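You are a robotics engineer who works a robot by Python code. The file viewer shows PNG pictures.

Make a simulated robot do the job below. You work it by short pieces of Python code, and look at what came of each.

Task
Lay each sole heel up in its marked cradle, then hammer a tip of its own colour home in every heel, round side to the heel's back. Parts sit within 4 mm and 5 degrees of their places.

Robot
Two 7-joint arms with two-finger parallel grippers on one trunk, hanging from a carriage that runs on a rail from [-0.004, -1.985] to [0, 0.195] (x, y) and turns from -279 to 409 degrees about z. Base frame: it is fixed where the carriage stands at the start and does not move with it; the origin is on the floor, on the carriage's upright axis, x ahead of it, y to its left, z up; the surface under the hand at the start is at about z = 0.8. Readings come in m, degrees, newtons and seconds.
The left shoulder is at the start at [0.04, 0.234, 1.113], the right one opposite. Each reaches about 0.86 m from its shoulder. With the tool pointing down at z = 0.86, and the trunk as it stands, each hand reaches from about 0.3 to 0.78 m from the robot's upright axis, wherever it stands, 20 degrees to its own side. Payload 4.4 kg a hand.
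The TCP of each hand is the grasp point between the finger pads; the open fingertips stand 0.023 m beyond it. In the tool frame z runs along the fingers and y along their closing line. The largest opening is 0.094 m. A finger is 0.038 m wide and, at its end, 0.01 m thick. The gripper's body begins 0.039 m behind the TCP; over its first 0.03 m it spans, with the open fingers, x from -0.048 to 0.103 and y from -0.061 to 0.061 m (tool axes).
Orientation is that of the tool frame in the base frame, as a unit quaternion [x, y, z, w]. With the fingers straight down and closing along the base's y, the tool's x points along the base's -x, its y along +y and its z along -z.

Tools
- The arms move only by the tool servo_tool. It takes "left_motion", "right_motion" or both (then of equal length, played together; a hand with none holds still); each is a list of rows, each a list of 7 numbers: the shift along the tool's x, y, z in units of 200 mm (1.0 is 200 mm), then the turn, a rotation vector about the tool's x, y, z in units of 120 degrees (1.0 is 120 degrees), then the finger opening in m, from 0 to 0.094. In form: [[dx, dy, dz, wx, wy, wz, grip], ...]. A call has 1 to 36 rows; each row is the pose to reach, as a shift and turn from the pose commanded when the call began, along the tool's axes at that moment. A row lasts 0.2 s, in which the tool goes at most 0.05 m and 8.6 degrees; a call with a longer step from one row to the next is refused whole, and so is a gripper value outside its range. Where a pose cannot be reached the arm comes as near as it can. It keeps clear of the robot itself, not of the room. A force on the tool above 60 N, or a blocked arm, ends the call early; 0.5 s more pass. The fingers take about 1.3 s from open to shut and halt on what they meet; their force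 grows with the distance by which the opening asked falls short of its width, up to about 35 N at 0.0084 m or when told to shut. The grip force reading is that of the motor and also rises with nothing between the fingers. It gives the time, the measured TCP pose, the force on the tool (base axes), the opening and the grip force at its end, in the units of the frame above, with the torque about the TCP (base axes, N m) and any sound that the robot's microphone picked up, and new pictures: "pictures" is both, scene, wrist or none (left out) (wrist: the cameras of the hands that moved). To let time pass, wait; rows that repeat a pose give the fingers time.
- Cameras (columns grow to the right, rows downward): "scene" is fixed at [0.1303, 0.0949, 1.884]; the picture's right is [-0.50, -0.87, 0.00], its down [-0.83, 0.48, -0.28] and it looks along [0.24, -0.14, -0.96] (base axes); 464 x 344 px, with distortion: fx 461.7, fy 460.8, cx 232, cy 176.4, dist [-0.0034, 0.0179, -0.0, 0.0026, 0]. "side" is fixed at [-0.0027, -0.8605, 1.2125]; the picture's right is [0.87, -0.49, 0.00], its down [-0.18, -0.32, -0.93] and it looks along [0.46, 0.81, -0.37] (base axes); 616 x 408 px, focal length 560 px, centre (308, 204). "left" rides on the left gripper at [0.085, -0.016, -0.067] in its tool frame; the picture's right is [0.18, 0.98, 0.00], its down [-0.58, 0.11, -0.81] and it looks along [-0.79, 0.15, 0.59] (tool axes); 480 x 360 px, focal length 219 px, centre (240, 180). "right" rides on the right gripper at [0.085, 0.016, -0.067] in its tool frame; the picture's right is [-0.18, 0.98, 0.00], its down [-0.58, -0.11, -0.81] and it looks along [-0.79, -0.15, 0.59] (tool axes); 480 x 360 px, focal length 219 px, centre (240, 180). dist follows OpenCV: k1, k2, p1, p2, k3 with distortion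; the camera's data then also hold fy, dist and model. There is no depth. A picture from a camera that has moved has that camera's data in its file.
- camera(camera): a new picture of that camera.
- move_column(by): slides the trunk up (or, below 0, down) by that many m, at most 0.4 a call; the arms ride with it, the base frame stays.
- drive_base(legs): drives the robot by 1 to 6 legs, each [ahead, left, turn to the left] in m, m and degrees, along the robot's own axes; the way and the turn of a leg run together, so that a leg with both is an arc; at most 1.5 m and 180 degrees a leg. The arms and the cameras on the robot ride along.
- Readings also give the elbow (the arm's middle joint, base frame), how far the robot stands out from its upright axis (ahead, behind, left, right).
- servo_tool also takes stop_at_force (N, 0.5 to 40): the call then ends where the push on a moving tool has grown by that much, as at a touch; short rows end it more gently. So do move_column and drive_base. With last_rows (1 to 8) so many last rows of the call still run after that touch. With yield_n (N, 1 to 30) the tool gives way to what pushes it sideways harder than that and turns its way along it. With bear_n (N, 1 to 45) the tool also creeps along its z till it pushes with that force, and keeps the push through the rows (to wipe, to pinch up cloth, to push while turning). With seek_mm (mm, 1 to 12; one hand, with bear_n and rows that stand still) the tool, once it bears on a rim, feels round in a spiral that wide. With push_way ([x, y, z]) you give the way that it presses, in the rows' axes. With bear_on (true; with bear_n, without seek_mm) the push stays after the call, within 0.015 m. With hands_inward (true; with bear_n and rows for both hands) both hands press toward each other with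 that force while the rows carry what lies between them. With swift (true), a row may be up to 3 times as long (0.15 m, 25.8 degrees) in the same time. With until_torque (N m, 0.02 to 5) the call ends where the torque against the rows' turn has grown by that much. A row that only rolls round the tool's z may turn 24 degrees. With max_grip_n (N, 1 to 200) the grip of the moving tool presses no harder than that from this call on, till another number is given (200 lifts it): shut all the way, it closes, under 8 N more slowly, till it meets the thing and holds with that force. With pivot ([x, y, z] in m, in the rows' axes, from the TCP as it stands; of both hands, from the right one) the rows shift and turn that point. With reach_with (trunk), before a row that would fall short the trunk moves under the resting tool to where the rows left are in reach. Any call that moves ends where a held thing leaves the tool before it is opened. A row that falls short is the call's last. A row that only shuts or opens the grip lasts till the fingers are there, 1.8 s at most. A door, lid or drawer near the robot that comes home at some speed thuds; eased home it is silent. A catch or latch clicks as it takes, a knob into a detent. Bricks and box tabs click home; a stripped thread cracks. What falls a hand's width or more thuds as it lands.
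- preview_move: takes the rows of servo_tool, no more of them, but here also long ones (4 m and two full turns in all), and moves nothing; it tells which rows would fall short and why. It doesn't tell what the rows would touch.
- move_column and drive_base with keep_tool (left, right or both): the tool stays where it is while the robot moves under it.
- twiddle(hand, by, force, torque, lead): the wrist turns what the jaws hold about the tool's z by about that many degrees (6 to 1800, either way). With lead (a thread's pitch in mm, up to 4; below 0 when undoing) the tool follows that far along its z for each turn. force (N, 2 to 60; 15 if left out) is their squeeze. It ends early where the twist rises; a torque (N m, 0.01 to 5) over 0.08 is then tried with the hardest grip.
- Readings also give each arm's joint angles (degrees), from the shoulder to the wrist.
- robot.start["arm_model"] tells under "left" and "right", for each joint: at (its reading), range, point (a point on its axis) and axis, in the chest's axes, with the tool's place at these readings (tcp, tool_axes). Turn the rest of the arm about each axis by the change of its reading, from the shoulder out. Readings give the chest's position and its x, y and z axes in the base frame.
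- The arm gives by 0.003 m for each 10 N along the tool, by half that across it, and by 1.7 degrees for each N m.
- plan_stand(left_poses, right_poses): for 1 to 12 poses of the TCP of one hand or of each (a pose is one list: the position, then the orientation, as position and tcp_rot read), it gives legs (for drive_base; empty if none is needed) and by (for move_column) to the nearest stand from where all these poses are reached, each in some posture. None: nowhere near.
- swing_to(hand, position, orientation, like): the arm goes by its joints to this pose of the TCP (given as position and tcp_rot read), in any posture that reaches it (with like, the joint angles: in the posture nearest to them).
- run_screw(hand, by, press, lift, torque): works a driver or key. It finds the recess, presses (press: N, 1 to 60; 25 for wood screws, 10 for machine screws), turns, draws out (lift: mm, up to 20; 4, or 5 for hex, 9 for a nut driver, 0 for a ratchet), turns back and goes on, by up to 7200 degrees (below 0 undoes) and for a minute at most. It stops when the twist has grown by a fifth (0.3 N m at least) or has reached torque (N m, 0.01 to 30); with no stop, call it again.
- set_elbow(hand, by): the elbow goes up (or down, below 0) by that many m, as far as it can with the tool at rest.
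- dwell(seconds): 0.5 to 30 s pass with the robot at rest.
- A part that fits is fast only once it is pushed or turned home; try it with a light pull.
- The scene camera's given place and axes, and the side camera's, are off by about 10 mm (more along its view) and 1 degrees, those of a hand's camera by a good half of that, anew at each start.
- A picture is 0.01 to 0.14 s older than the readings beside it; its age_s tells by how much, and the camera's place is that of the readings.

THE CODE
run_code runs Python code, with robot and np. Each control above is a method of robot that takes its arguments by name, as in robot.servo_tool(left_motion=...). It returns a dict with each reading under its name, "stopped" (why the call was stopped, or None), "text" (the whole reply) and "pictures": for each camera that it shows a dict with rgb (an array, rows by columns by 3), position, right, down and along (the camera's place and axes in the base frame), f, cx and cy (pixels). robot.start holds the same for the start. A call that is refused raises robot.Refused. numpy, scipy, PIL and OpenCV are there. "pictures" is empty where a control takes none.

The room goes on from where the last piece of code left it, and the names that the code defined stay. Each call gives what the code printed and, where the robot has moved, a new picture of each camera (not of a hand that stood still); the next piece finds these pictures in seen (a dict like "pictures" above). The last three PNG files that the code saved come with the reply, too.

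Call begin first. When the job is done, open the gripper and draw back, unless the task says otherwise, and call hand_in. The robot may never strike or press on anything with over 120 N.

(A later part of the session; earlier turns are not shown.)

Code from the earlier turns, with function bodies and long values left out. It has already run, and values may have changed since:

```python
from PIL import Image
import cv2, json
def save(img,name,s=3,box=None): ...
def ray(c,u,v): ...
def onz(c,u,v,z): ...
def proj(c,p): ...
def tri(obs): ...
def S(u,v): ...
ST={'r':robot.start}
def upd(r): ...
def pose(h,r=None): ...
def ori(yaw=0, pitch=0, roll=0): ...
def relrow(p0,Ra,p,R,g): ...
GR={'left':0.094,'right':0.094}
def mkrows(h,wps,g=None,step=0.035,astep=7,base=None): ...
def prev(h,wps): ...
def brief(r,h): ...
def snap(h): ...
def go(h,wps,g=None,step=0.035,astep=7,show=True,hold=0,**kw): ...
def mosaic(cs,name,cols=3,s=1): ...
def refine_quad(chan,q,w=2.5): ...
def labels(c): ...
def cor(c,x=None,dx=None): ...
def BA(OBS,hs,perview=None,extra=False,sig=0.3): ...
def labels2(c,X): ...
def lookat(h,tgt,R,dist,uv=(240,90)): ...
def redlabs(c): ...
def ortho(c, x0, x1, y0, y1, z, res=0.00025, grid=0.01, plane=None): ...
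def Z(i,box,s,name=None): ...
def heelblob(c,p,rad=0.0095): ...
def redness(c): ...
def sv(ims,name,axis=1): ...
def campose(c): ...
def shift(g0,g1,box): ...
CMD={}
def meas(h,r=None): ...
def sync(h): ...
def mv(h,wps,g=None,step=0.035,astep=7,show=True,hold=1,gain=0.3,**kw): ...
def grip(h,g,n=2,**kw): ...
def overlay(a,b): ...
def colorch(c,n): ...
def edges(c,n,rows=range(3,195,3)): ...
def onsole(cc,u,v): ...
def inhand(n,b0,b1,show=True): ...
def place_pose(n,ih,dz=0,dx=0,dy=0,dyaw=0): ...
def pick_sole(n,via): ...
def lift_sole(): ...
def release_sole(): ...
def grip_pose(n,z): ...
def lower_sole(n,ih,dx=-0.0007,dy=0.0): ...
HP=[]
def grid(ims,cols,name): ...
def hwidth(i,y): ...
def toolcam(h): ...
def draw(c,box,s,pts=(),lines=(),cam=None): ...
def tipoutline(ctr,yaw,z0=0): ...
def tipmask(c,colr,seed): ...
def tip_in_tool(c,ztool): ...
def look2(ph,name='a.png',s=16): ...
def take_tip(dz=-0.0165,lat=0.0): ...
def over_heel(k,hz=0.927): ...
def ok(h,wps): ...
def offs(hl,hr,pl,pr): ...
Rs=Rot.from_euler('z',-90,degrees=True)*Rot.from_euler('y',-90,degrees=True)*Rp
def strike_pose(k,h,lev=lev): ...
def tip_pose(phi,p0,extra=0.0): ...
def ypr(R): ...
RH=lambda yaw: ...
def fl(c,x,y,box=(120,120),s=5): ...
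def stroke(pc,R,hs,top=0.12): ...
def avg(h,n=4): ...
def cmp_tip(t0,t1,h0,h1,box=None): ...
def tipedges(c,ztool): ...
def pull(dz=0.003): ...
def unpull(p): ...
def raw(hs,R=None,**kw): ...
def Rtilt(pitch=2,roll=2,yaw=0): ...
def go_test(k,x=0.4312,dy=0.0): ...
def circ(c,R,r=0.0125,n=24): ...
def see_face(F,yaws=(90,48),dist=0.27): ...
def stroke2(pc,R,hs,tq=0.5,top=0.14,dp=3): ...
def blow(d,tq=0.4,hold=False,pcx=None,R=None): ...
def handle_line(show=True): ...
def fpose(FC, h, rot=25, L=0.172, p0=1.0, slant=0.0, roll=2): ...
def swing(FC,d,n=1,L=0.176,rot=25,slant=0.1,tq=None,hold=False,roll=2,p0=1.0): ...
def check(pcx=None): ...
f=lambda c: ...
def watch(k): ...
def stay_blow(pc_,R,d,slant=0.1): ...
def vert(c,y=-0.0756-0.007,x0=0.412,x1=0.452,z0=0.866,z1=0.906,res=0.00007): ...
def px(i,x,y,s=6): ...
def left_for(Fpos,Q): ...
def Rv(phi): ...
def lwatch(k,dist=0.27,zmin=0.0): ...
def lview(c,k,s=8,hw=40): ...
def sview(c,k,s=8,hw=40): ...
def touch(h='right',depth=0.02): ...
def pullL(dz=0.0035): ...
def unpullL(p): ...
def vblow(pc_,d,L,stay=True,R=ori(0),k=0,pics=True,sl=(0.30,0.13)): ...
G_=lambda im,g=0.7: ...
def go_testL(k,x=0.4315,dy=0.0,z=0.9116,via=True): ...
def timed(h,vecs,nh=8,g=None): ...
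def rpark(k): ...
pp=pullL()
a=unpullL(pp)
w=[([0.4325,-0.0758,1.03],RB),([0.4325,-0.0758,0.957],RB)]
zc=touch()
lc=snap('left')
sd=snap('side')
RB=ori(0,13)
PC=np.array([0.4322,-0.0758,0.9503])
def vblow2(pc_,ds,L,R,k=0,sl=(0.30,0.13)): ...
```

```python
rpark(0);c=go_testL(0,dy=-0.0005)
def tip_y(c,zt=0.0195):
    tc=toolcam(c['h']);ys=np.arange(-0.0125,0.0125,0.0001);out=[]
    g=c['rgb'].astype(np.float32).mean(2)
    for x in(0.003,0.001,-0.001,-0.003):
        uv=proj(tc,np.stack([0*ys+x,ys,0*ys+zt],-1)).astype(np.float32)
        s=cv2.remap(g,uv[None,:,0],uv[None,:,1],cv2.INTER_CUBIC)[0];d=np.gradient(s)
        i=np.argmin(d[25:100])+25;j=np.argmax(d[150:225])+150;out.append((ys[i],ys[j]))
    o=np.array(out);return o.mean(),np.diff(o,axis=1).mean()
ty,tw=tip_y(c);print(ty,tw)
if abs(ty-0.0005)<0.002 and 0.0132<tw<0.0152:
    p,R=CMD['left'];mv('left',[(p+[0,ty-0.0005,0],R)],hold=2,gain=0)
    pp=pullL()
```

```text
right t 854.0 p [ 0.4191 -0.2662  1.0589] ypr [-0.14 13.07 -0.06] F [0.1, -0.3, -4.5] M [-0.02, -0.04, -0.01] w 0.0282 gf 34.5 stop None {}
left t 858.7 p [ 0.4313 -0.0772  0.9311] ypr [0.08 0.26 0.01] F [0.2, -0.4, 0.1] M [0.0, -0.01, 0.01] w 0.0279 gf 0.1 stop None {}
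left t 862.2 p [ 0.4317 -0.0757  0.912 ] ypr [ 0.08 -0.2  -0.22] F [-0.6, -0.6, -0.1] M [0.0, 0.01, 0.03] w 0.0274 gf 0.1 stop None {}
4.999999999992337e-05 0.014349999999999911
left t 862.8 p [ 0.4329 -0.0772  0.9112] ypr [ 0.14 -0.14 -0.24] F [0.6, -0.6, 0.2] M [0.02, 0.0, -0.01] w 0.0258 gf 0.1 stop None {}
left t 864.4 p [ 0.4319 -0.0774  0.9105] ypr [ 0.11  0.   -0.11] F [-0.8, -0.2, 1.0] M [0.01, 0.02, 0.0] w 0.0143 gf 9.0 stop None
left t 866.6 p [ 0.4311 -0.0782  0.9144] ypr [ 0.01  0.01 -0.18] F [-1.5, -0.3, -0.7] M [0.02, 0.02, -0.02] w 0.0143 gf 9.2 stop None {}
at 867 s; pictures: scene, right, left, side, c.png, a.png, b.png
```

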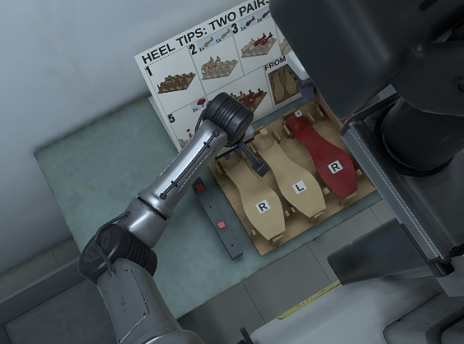

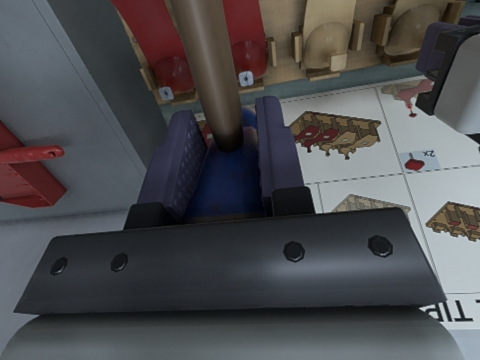

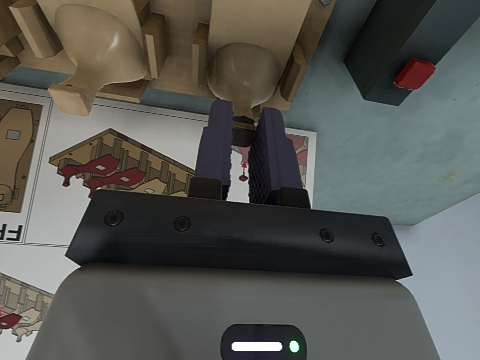

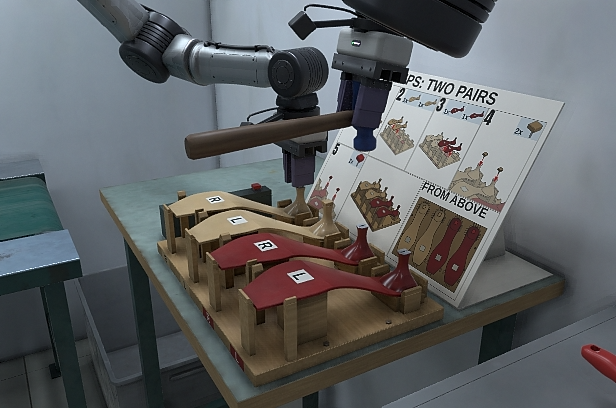

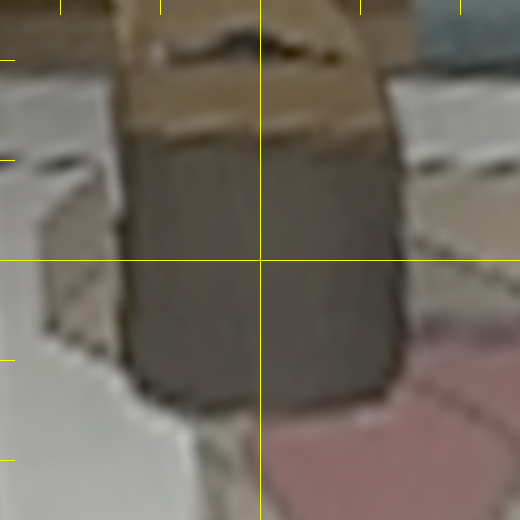

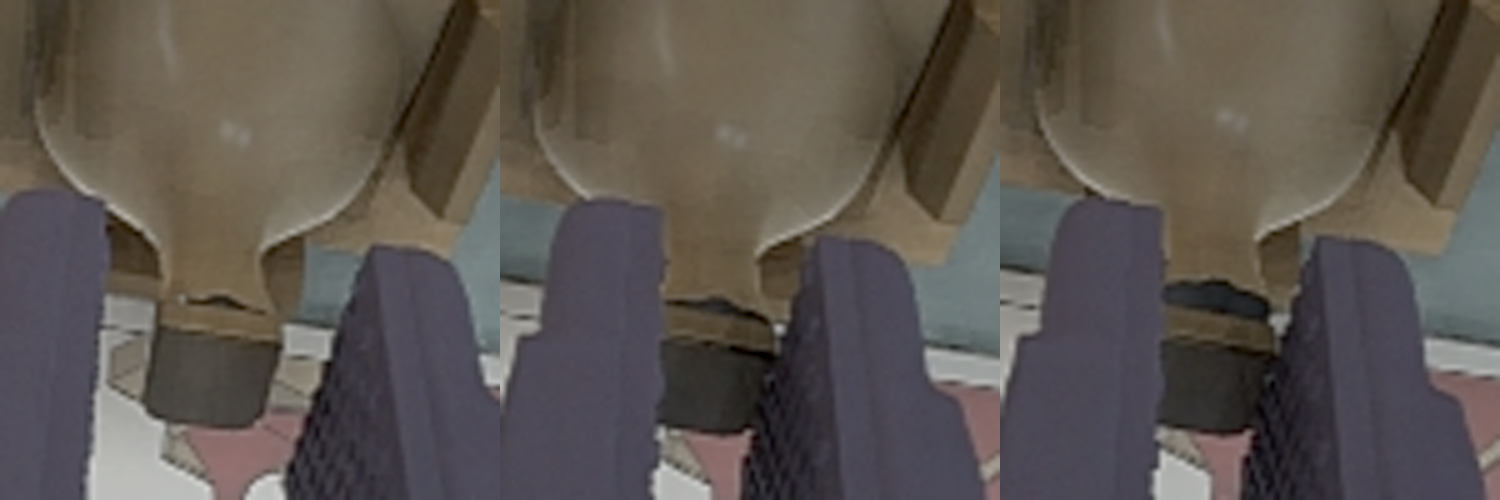

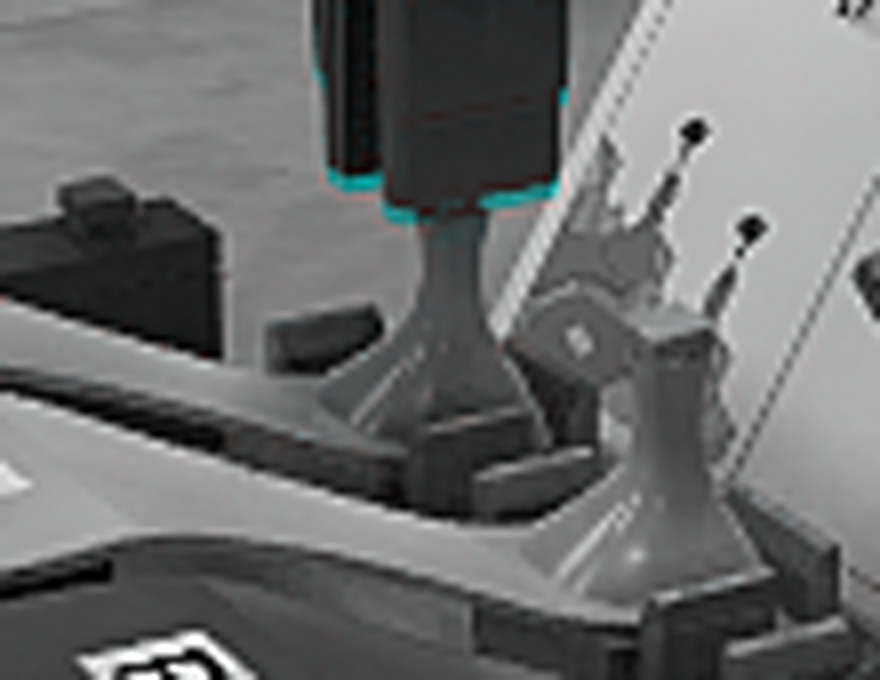

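```python
a=unpullL(pp);Image.fromarray(tipedges(a,0.0195)).save('c.png')
w=[([0.41,0.05,1.02],ori(0)),([0.37,0.23,1.14],ori(0))]
if ok('left',w): mv('left',w,g=0.05,step=0.03)
try:
    r=upd(robot.swing_to(hand='left',position=[0.34,0.25,1.13],orientation=list(Rs.as_quat()),like=[32,69,-77,105,-14,50,145]));brief(r,'left');print(r['left_joint angles'],r['left_elbow']);sync('left')
except robot.Refused as e: print(e)
RB=ori(0,14.5)
w=[([0.42,-0.1,1.06],RB),([0.41,0.11,1.04],RB),([0.41,0.11,0.96],RB)]
if ok('right',w): mv('right',w,step=0.02,hold=2)
w=[([0.30,0.25,1.02],Rtilt(0,8)),([0.29,0.21,0.962],Rtilt(0,8))]
if ok('left',w): mv('left',w,g=0.06,step=0.02,hold=3)
lc=snap('left');sd=snap('side');sc=snap('scene')
Z(lc,(0,0,480,360),2.5,'a.png');Z(sd,(80,40,320,200),5,'b.png')
```

```text
left t 868.0 p [ 0.4311 -0.0785  0.9141] ypr [ 0.01  0.01 -0.17] F [-1.5, 0.0, -1.1] M [-0.01, 0.02, -0.01] w 0.0143 gf 8.8 stop stopped in row 4 (left hand): the force on the tool changed by as much as was asked; the commanded pose now lies on the row's line, as far along as the tool got {}
left t 869.0 p [ 0.4316 -0.0773  0.9154] ypr [ 0.11  0.   -0.11] F [-0.4, -0.2, 0.4] M [0.03, 0.02, -0.04] w 0.0264 gf 0.1 stop None
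left t 871.1 p [ 0.4313 -0.0767  0.9751] ypr [ 0.05  0.05 -0.1 ] F [0.6, -0.2, -1.1] M [0.02, 0.04, 0.02] w 0.0264 gf 0.0 stop None {}
left t 874.5 p [0.3704 0.2303 1.1403] ypr [ 0.01  0.04 -0.11] F [0.4, 1.6, 0.3] M [-0.02, -0.04, 0.0] w 0.0506 gf 0.1 stop None {}
left t 878.9 p [0.3406 0.25   1.1295] ypr [-0.    0.    0.24] F [-0.4, -0.7, -0.2] M [0.0, 0.0, 0.0] w 0.0506 gf 0.1 stop None
[31.8, 81.3, -68.1, 110.4, -3.8, 61.5, 145.2] [0.095, 0.5387, 1.3042]
right t 885.1 p [0.4107 0.1102 0.9603] ypr [-0.29 14.54  0.06] F [-0.2, 0.1, -4.5] M [-0.01, -0.03, -0.01] w 0.0282 gf 35.2 stop None {}
left t 887.7 p [0.2891 0.2093 0.9617] ypr [0.11 0.08 7.75] F [-0.5, 0.5, 0.3] M [-0.01, 0.02, 0.05] w 0.0606 gf 0.1 stop None {}
at 888 s; pictures: scene, right, left, side, c.png, a.png, b.png
```

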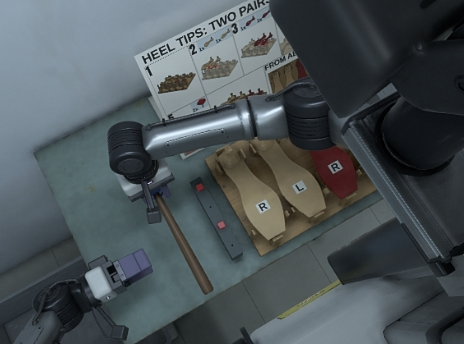

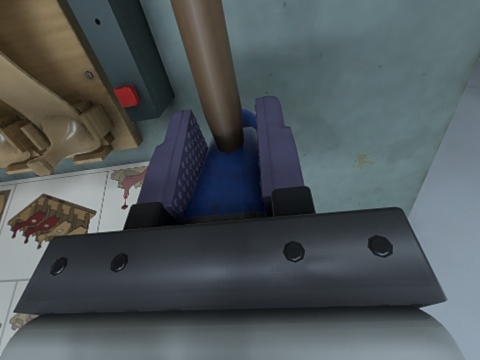

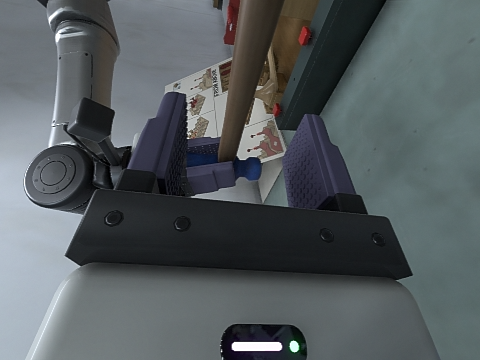

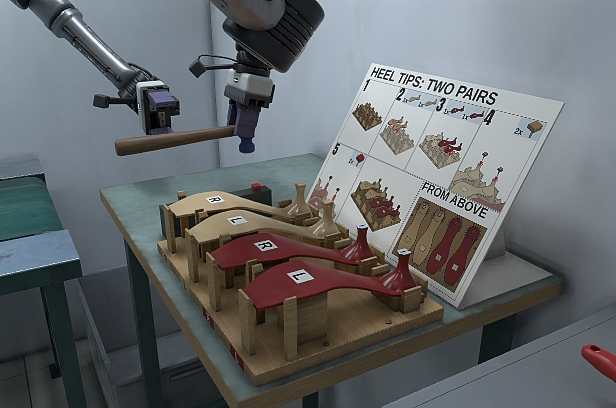

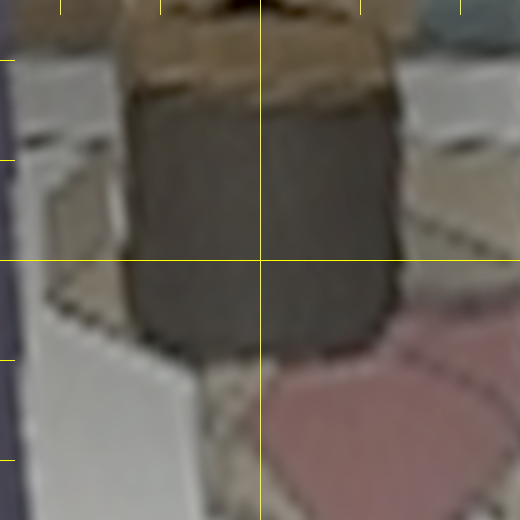

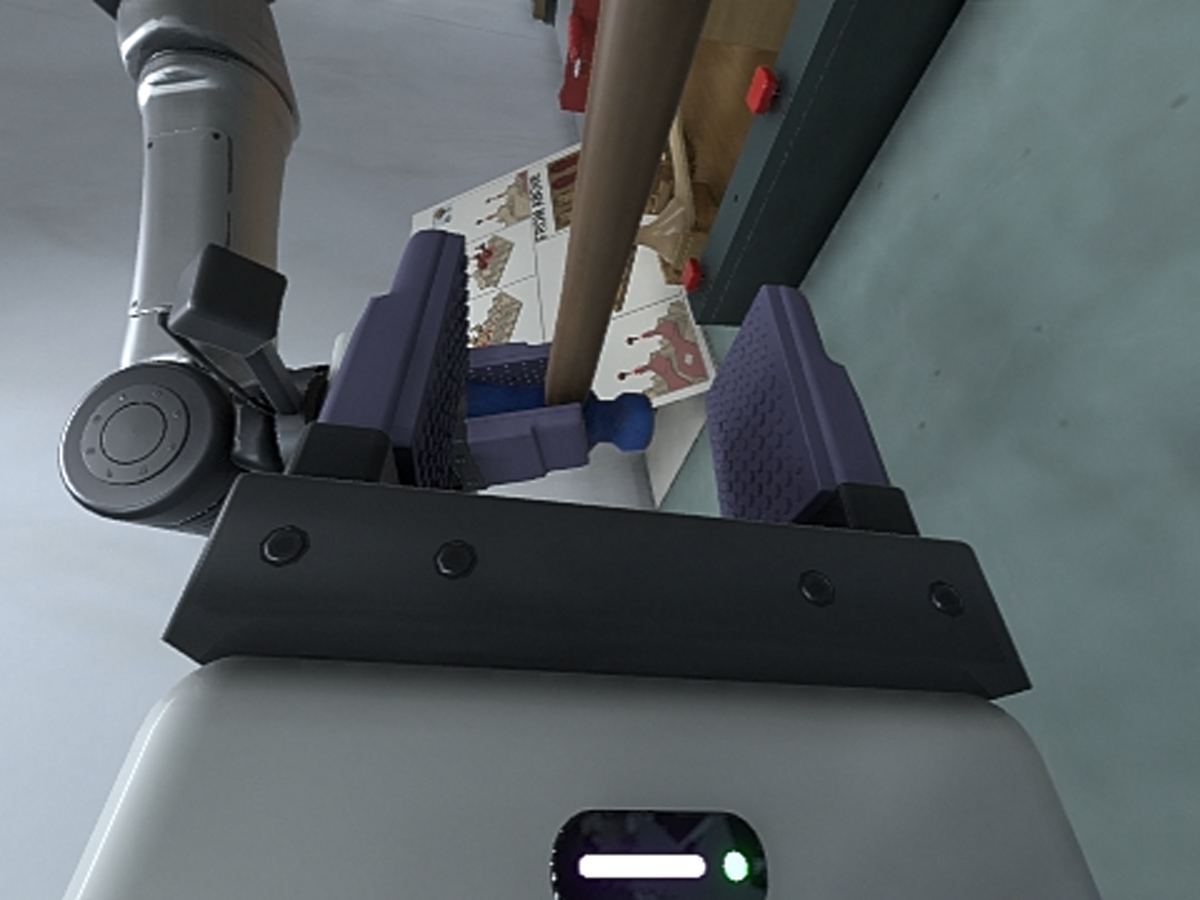

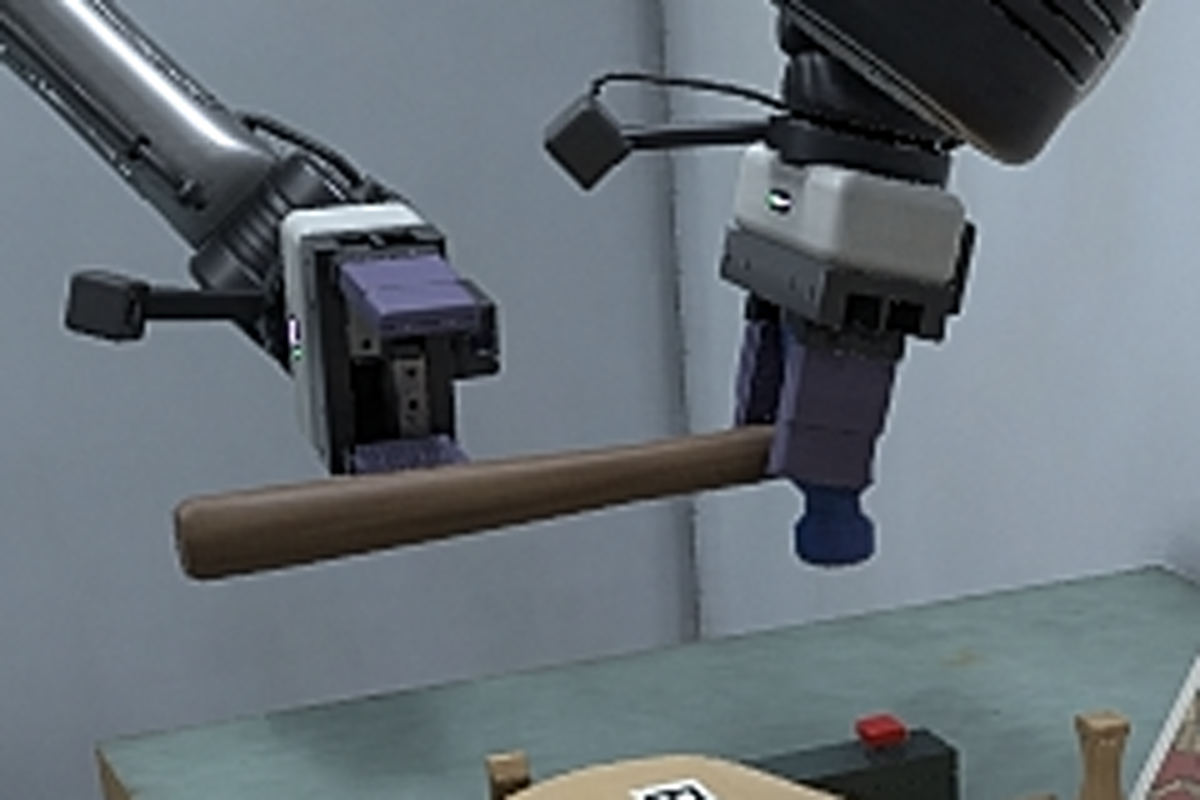

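```python
def vertg(c,y,x0,x1,z0,z1,res=0.0002,gr=0.01):
    cc=cor(c);xs=np.arange(x0,x1,res);zs=np.arange(z1,z0,-res);Xg,Zg=np.meshgrid(xs,zs)
    uv=proj(cc,np.stack([Xg,0*Xg+y,Zg],-1).reshape(-1,3)).reshape(*Xg.shape,2).astype(np.float32)
    im=G_(cv2.remap(c['rgb'],uv[...,0],uv[...,1],cv2.INTER_CUBIC));ov=im.copy()
    for z in np.arange(np.ceil(z0/gr)*gr,z1,gr):
        v=int(round((z1-z)/res));cv2.line(ov,(0,v),(im.shape[1],v),(0,255,255),1);cv2.putText(im,'%d'%round(z*1000),(2,v-2),0,0.45,(255,255,0),1)
    for x in np.arange(np.ceil(x0/gr)*gr,x1,gr):
        u=int(round((x-x0)/res));cv2.line(ov,(u,0),(u,im.shape[0]),(0,255,255),1);cv2.putText(im,'%d'%round(x*1000),(u+2,12),0,0.45,(255,255,0),1)
    return cv2.addWeighted(im,0.75,ov,0.25,0)
Image.fromarray(vertg(lc,0.110,0.20,0.45,0.885,0.99)).save('a.png')
save(ortho(sc,0.15,0.47,0.06,0.17,0.947,0.00025),'b.png',1)
Image.fromarray(vertg(sd,0.110,0.16,0.45,0.885,0.99)).save('c.png')
```

```text
at 888 s; pictures: a.png, b.png, c.png
```

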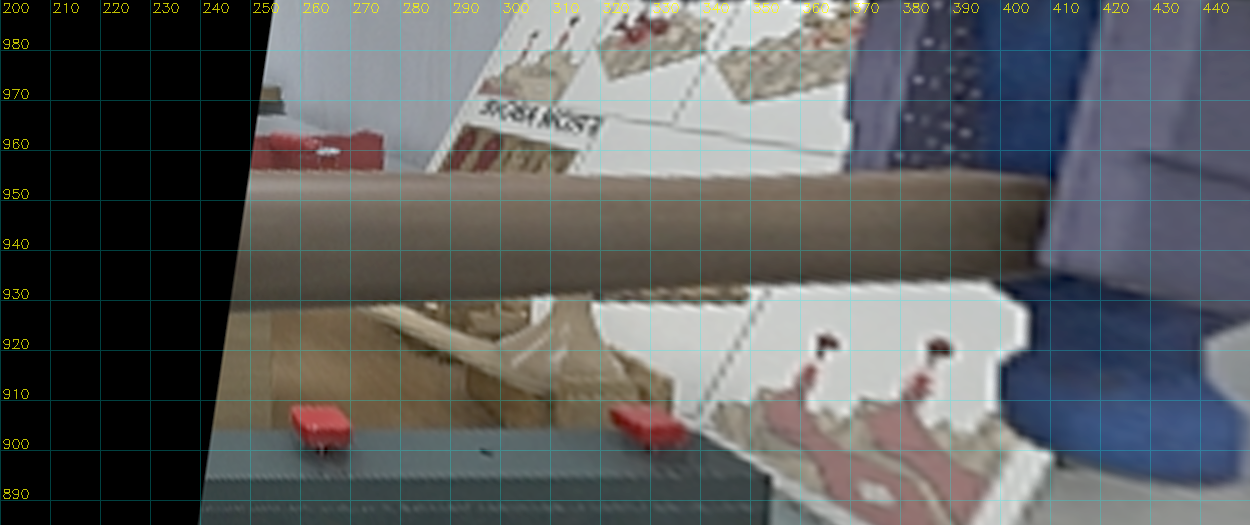

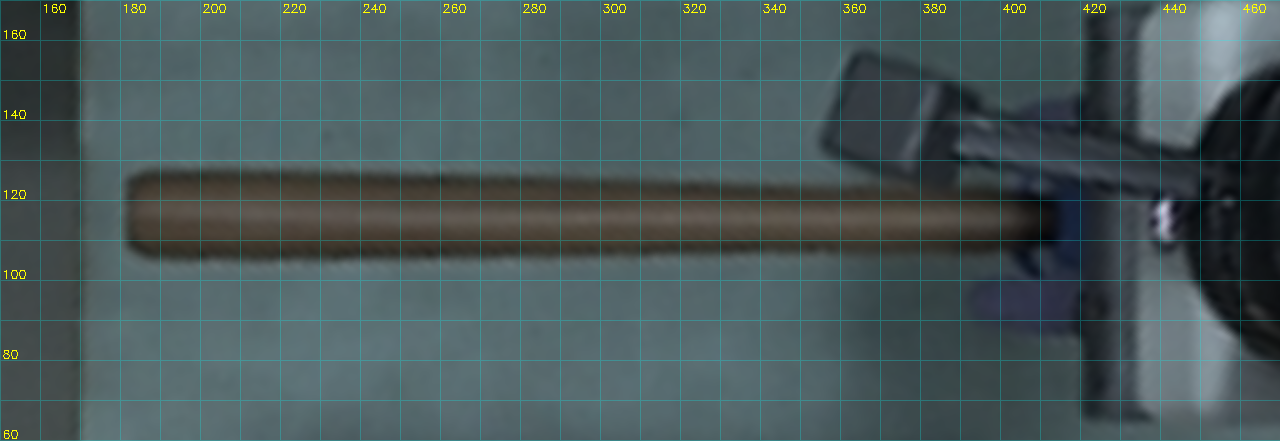

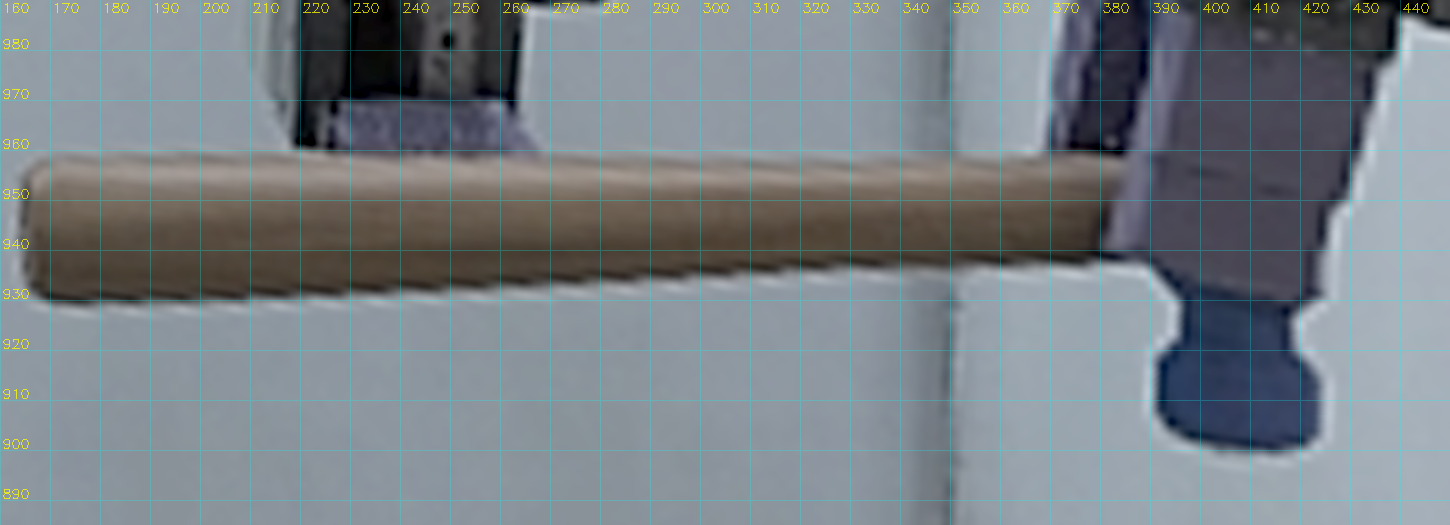

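```python
RG=Rtilt(-1.2,8);PG=np.array([0.292,0.115,0.9445])
w=[(PG+RG.apply([0,0,-0.07]),RG),(PG+RG.apply([0,0,-0.045]),RG)]
if ok('left',w+[(PG,RG)]):
    mv('left',w,step=0.015,hold=2)
    r=mv('left',[(PG,RG)],step=0.004,stop_at_force=3,hold=2,gain=0)
lc=snap('left');sd=snap('side');sc=snap('scene');rc=snap('right')
p,R=meas('left')
sv([draw(lc,np.array([110,0,370,230]),3.5,[p+R.apply([x,0,0]) for x in(-0.12,-0.06,-0.019,0,0.019,0.05)]),Z(sd,(90,50,320,280),3.5)[:805]],'a.png')
save(ortho(sc,0.15,0.47,0.06,0.19,0.947,0.00025),'b.png',1)
```

```text
left t 889.1 p [0.2913 0.158  0.9512] ypr [0.06 1.04 8.17] F [0.7, 0.1, -0.2] M [0.0, -0.01, 0.01] w 0.0606 gf 0.1 stop None {}
left t 892.7 p [0.292  0.1153 0.9452] ypr [0.06 1.1  8.04] F [0.2, 0.9, 0.5] M [0.03, -0.02, 0.01] w 0.0606 gf 0.0 stop None {}
at 893 s; pictures: scene, left, side, a.png, b.png
```

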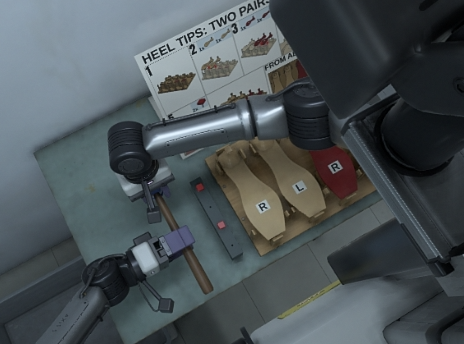

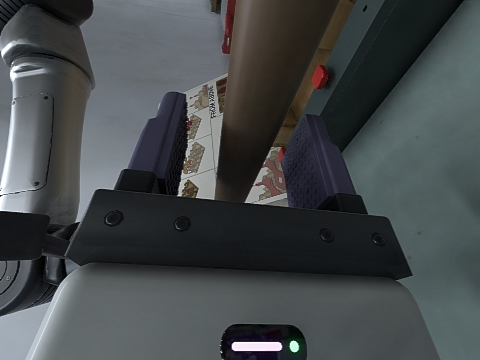

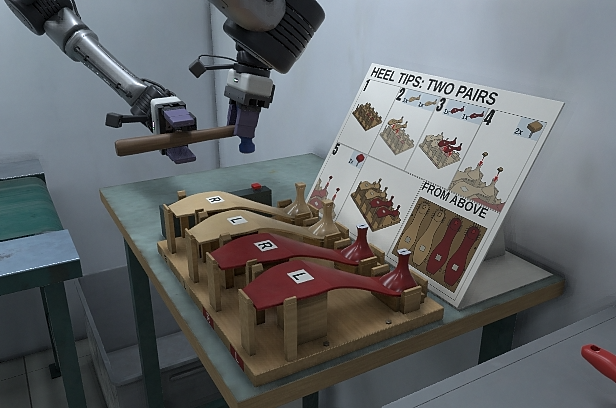

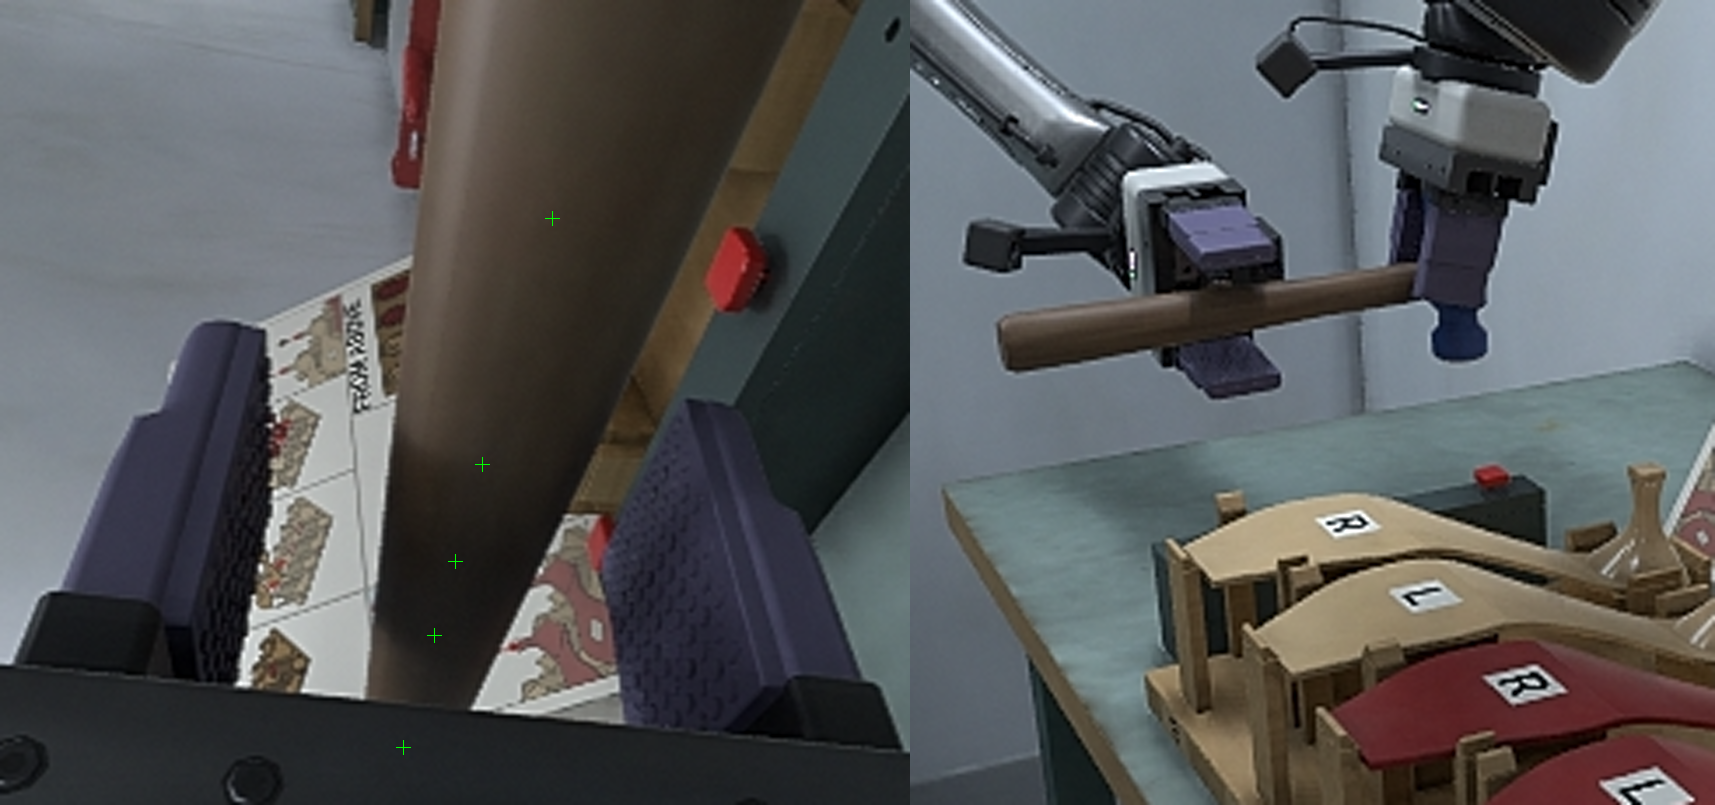

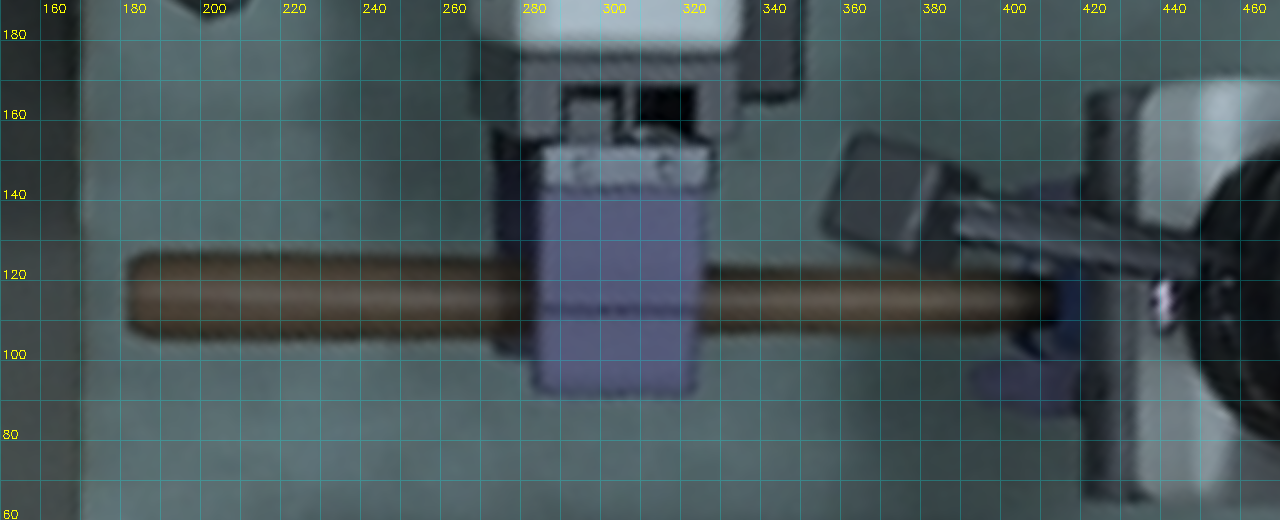

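```python
r=grip('left',0.0,max_grip_n=200);brief(r,'right')
s0=snap('side');q0=snap('right')
if 0.02<r['left_grip_width']<0.032 and r['left_grip_force']>30:
    r=grip('right',0.036,n=4);brief(r,'left')
    r=upd(robot.dwell(seconds=1.5));brief(r,'right');brief(r,'left')
s1=snap('side');save(overlay(s0['rgb'],s1['rgb']),'a.png',7,(100,70,290,190));q1=snap('right')
sv([Z(q0,(130,0,330,230),3),Z(q1,(130,0,330,230),3)],'b.png')
```

```text
left t 894.1 p [0.2925 0.1153 0.9444] ypr [0.15 1.39 8.02] F [1.5, 0.7, 0.7] M [0.02, 0.0, 0.03] w 0.0248 gf 34.7 stop None
right t 894.1 p [0.4113 0.1102 0.9608] ypr [-0.24 14.59  0.08] F [-0.5, -0.2, -4.2] M [0.02, -0.06, -0.03] w 0.0282 gf 35.0 stop None
right t 895.5 p [0.4102 0.1101 0.96  ] ypr [-0.24 14.59  0.08] F [0.9, -0.3, 0.5] M [0.0, -0.03, -0.03] w 0.0355 gf 0.1 stop None
left t 895.5 p [0.2911 0.116  0.9434] ypr [0.13 0.5  8.03] F [1.1, -0.1, -0.1] M [0.02, 0.48, 0.02] w 0.025 gf 35.5 stop None
right t 897.0 p [0.4102 0.1101 0.96  ] ypr [-0.24 14.59  0.08] F [-0.4, -0.6, -0.1] M [-0.03, 0.01, 0.03] w 0.0355 gf 0.0 stop None
left t 897.0 p [0.2911 0.116  0.9434] ypr [0.13 0.5  8.03] F [-0.2, -0.6, 0.9] M [0.04, 0.52, 0.02] w 0.025 gf 35.5 stop None
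at 897 s; pictures: scene, right, left, side, a.png, b.png
```

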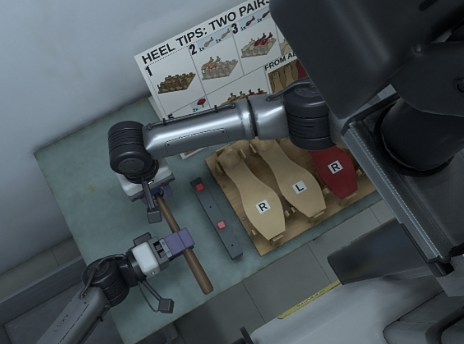

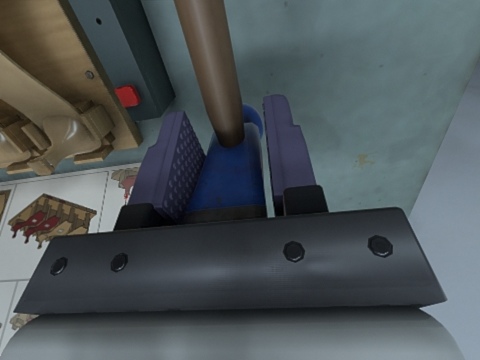

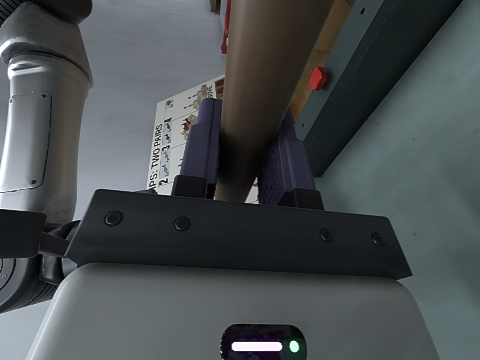

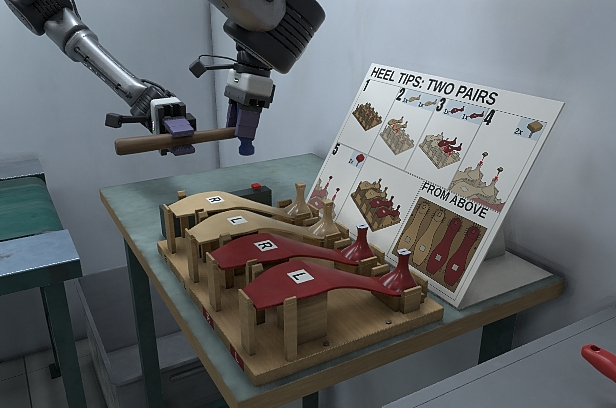

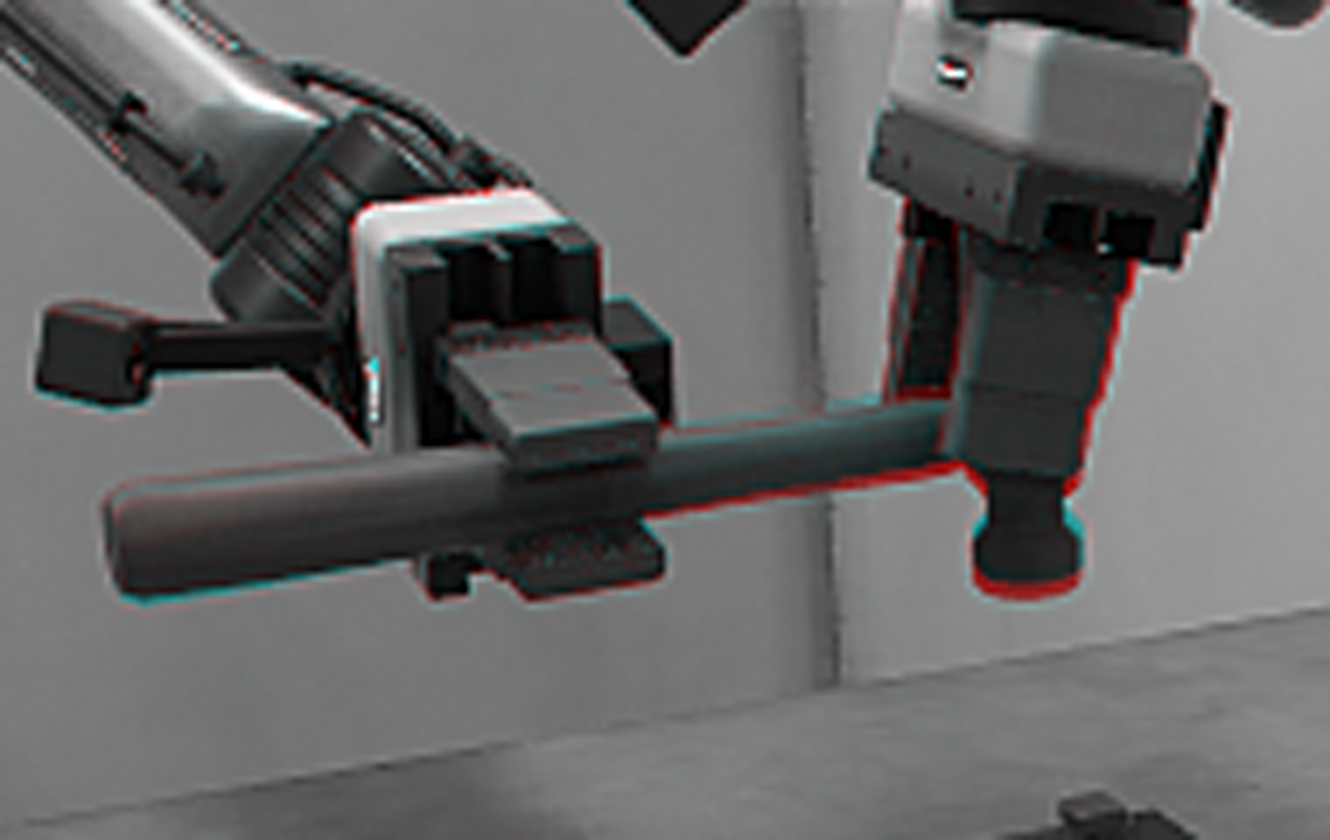

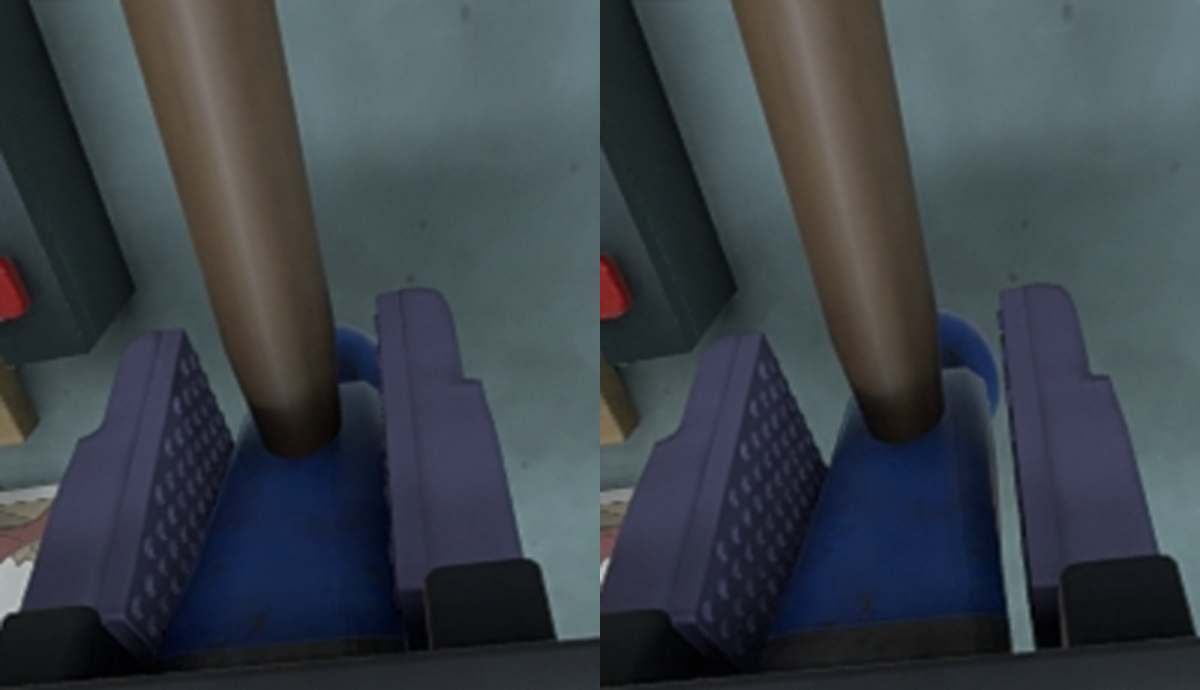

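```python
GR['left']=0.0
grip('right',0.05,n=2)
p,R=CMD['right']
r=mv('right',[(p+[0.005,0,0.075],R)],step=0.006,stop_at_force=4,hold=1,gain=0)
if not r['stopped']:
    w=[([0.42,0.09,1.09],ori(0,5)),([0.42,-0.09,1.09],ori(60,-10))]
    if ok('right',w): mv('right',w,g=0.094,step=0.025)
    p,R=CMD['left'];w=[([0.312,0.115,1.04],R)]
    if ok('left',w): mv('left',w,step=0.015,hold=2)
    r=upd(robot.drive_base(legs=[[0,-0.14,0]]));print(r['robot x, y, heading'],r['stopped'],r['left_joint angles']);sync('left');sync('right')
    print(CMD['left'][0],CMD['right'][0])
```

```text
right t 898.0 p [0.4099 0.1099 0.9598] ypr [-0.24 14.59  0.08] F [-0.6, -0.4, -0.2] M [0.02, -0.03, 0.02] w 0.0494 gf 0.1 stop None
right t 901.5 p [0.416  0.1097 1.0354] ypr [-0.26 14.59  0.14] F [0.5, 0.2, -0.6] M [-0.01, 0.02, -0.01] w 0.0494 gf 0.0 stop None {}
right t 904.4 p [ 0.4195 -0.0889  1.0896] ypr [ 59.85 -10.14   0.19] F [-0.4, 0.2, 0.1] M [-0.01, -0.01, -0.06] w 0.0939 gf 0.0 stop None {}
left t 906.6 p [0.311  0.1146 1.0407] ypr [0.03 1.08 7.81] F [0.3, -0.1, -4.9] M [0.04, 0.52, 0.02] w 0.025 gf 35.1 stop None {}
[-0.0003, -0.1989, -0.0] None [30.3, 66.2, -76.5, 116.6, -18.2, 35.6, 145.7]
[ 0.3107 -0.0224  1.0402] [ 0.4196 -0.2263  1.09  ]
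at 908 s; pictures: scene, right, left, side
```

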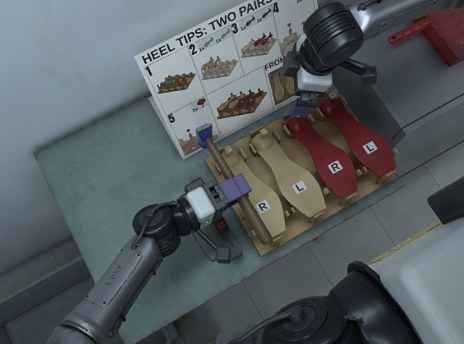

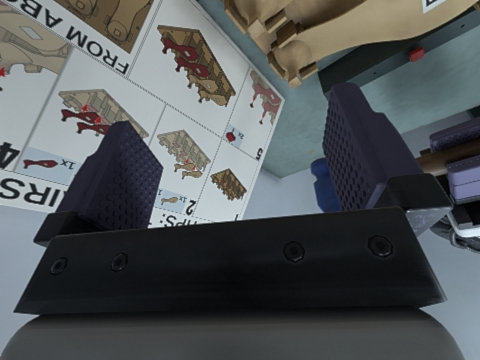

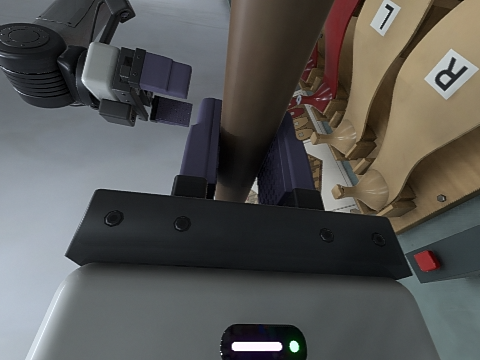

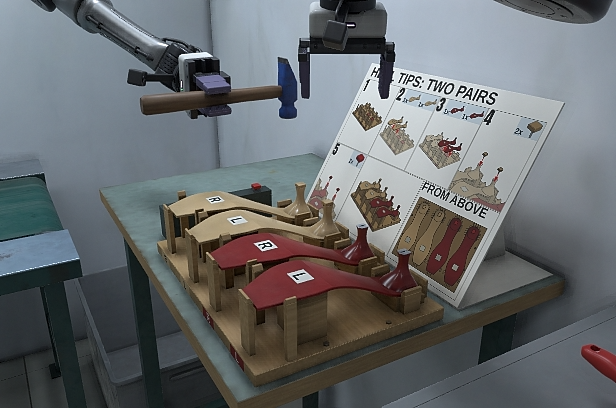

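```python
Rh=Rtilt(-0.5,8.03,0.13)
FACE=Rh.inv().apply([0.121,-0.003,-0.048]);print(FACE)
Rt=Rtilt(6,8);FC0=np.array([0.4318,-0.0760,0.889]);pt=FC0-Rt.apply(FACE);print(pt)
def watch(k,via=True):
    v=lookat('right',HP[k]+[0,0,0.025],ori(90,-22),0.20,(250,175));v=(v[0]+[0,-0.085,0.022],v[1])
    w=([([0.425,HP[k][1]-0.09,0.98],ori(45,-5))] if via else [])+[([0.425,HP[k][1]-0.17,0.985],ori(90,-15)),v]
    if ok('right',w): mv('right',w,g=0.094,step=0.02,hold=2)
watch(0,via=False)
w=[(pt+[0,0,0.08],Rt),(pt+[0,0,0.015],Rt)]
if ok('left',w+[(pt+[0,0,-0.04],Rtilt(12,8))]): mv('left',w,step=0.015,astep=4,hold=3)
def aimview(k=0):
    rc=snap('right');sd=snap('side')
    sv([lview(rc,k,10,32),sview(sd,k,10,32)],'a.png');Z(sd,(100,100+k*10,400,280+k*10),4,'b.png')
aimview();print(ST['r']['left_joint angles'])
```

```text
[-0.1206  0.0481  0.0101]
[ 0.317  -0.0727  0.9504]
right t 910.5 p [ 0.4261 -0.2504  0.9549] ypr [ 90.08 -22.02   0.16] F [-0.3, -0.5, -0.3] M [-0.03, 0.01, -0.02] w 0.0939 gf 0.1 stop None {}
left t 913.0 p [ 0.3159 -0.0729  0.9646] ypr [ 0.06 -5.94  8.04] F [0.1, -0.1, -4.7] M [0.03, 0.48, -0.01] w 0.025 gf 35.1 stop None {}
[29.4, 53.9, -80.9, 105.0, -19.0, 34.7, 147.6]
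at 913 s; pictures: scene, right, left, side, a.png, b.png
```

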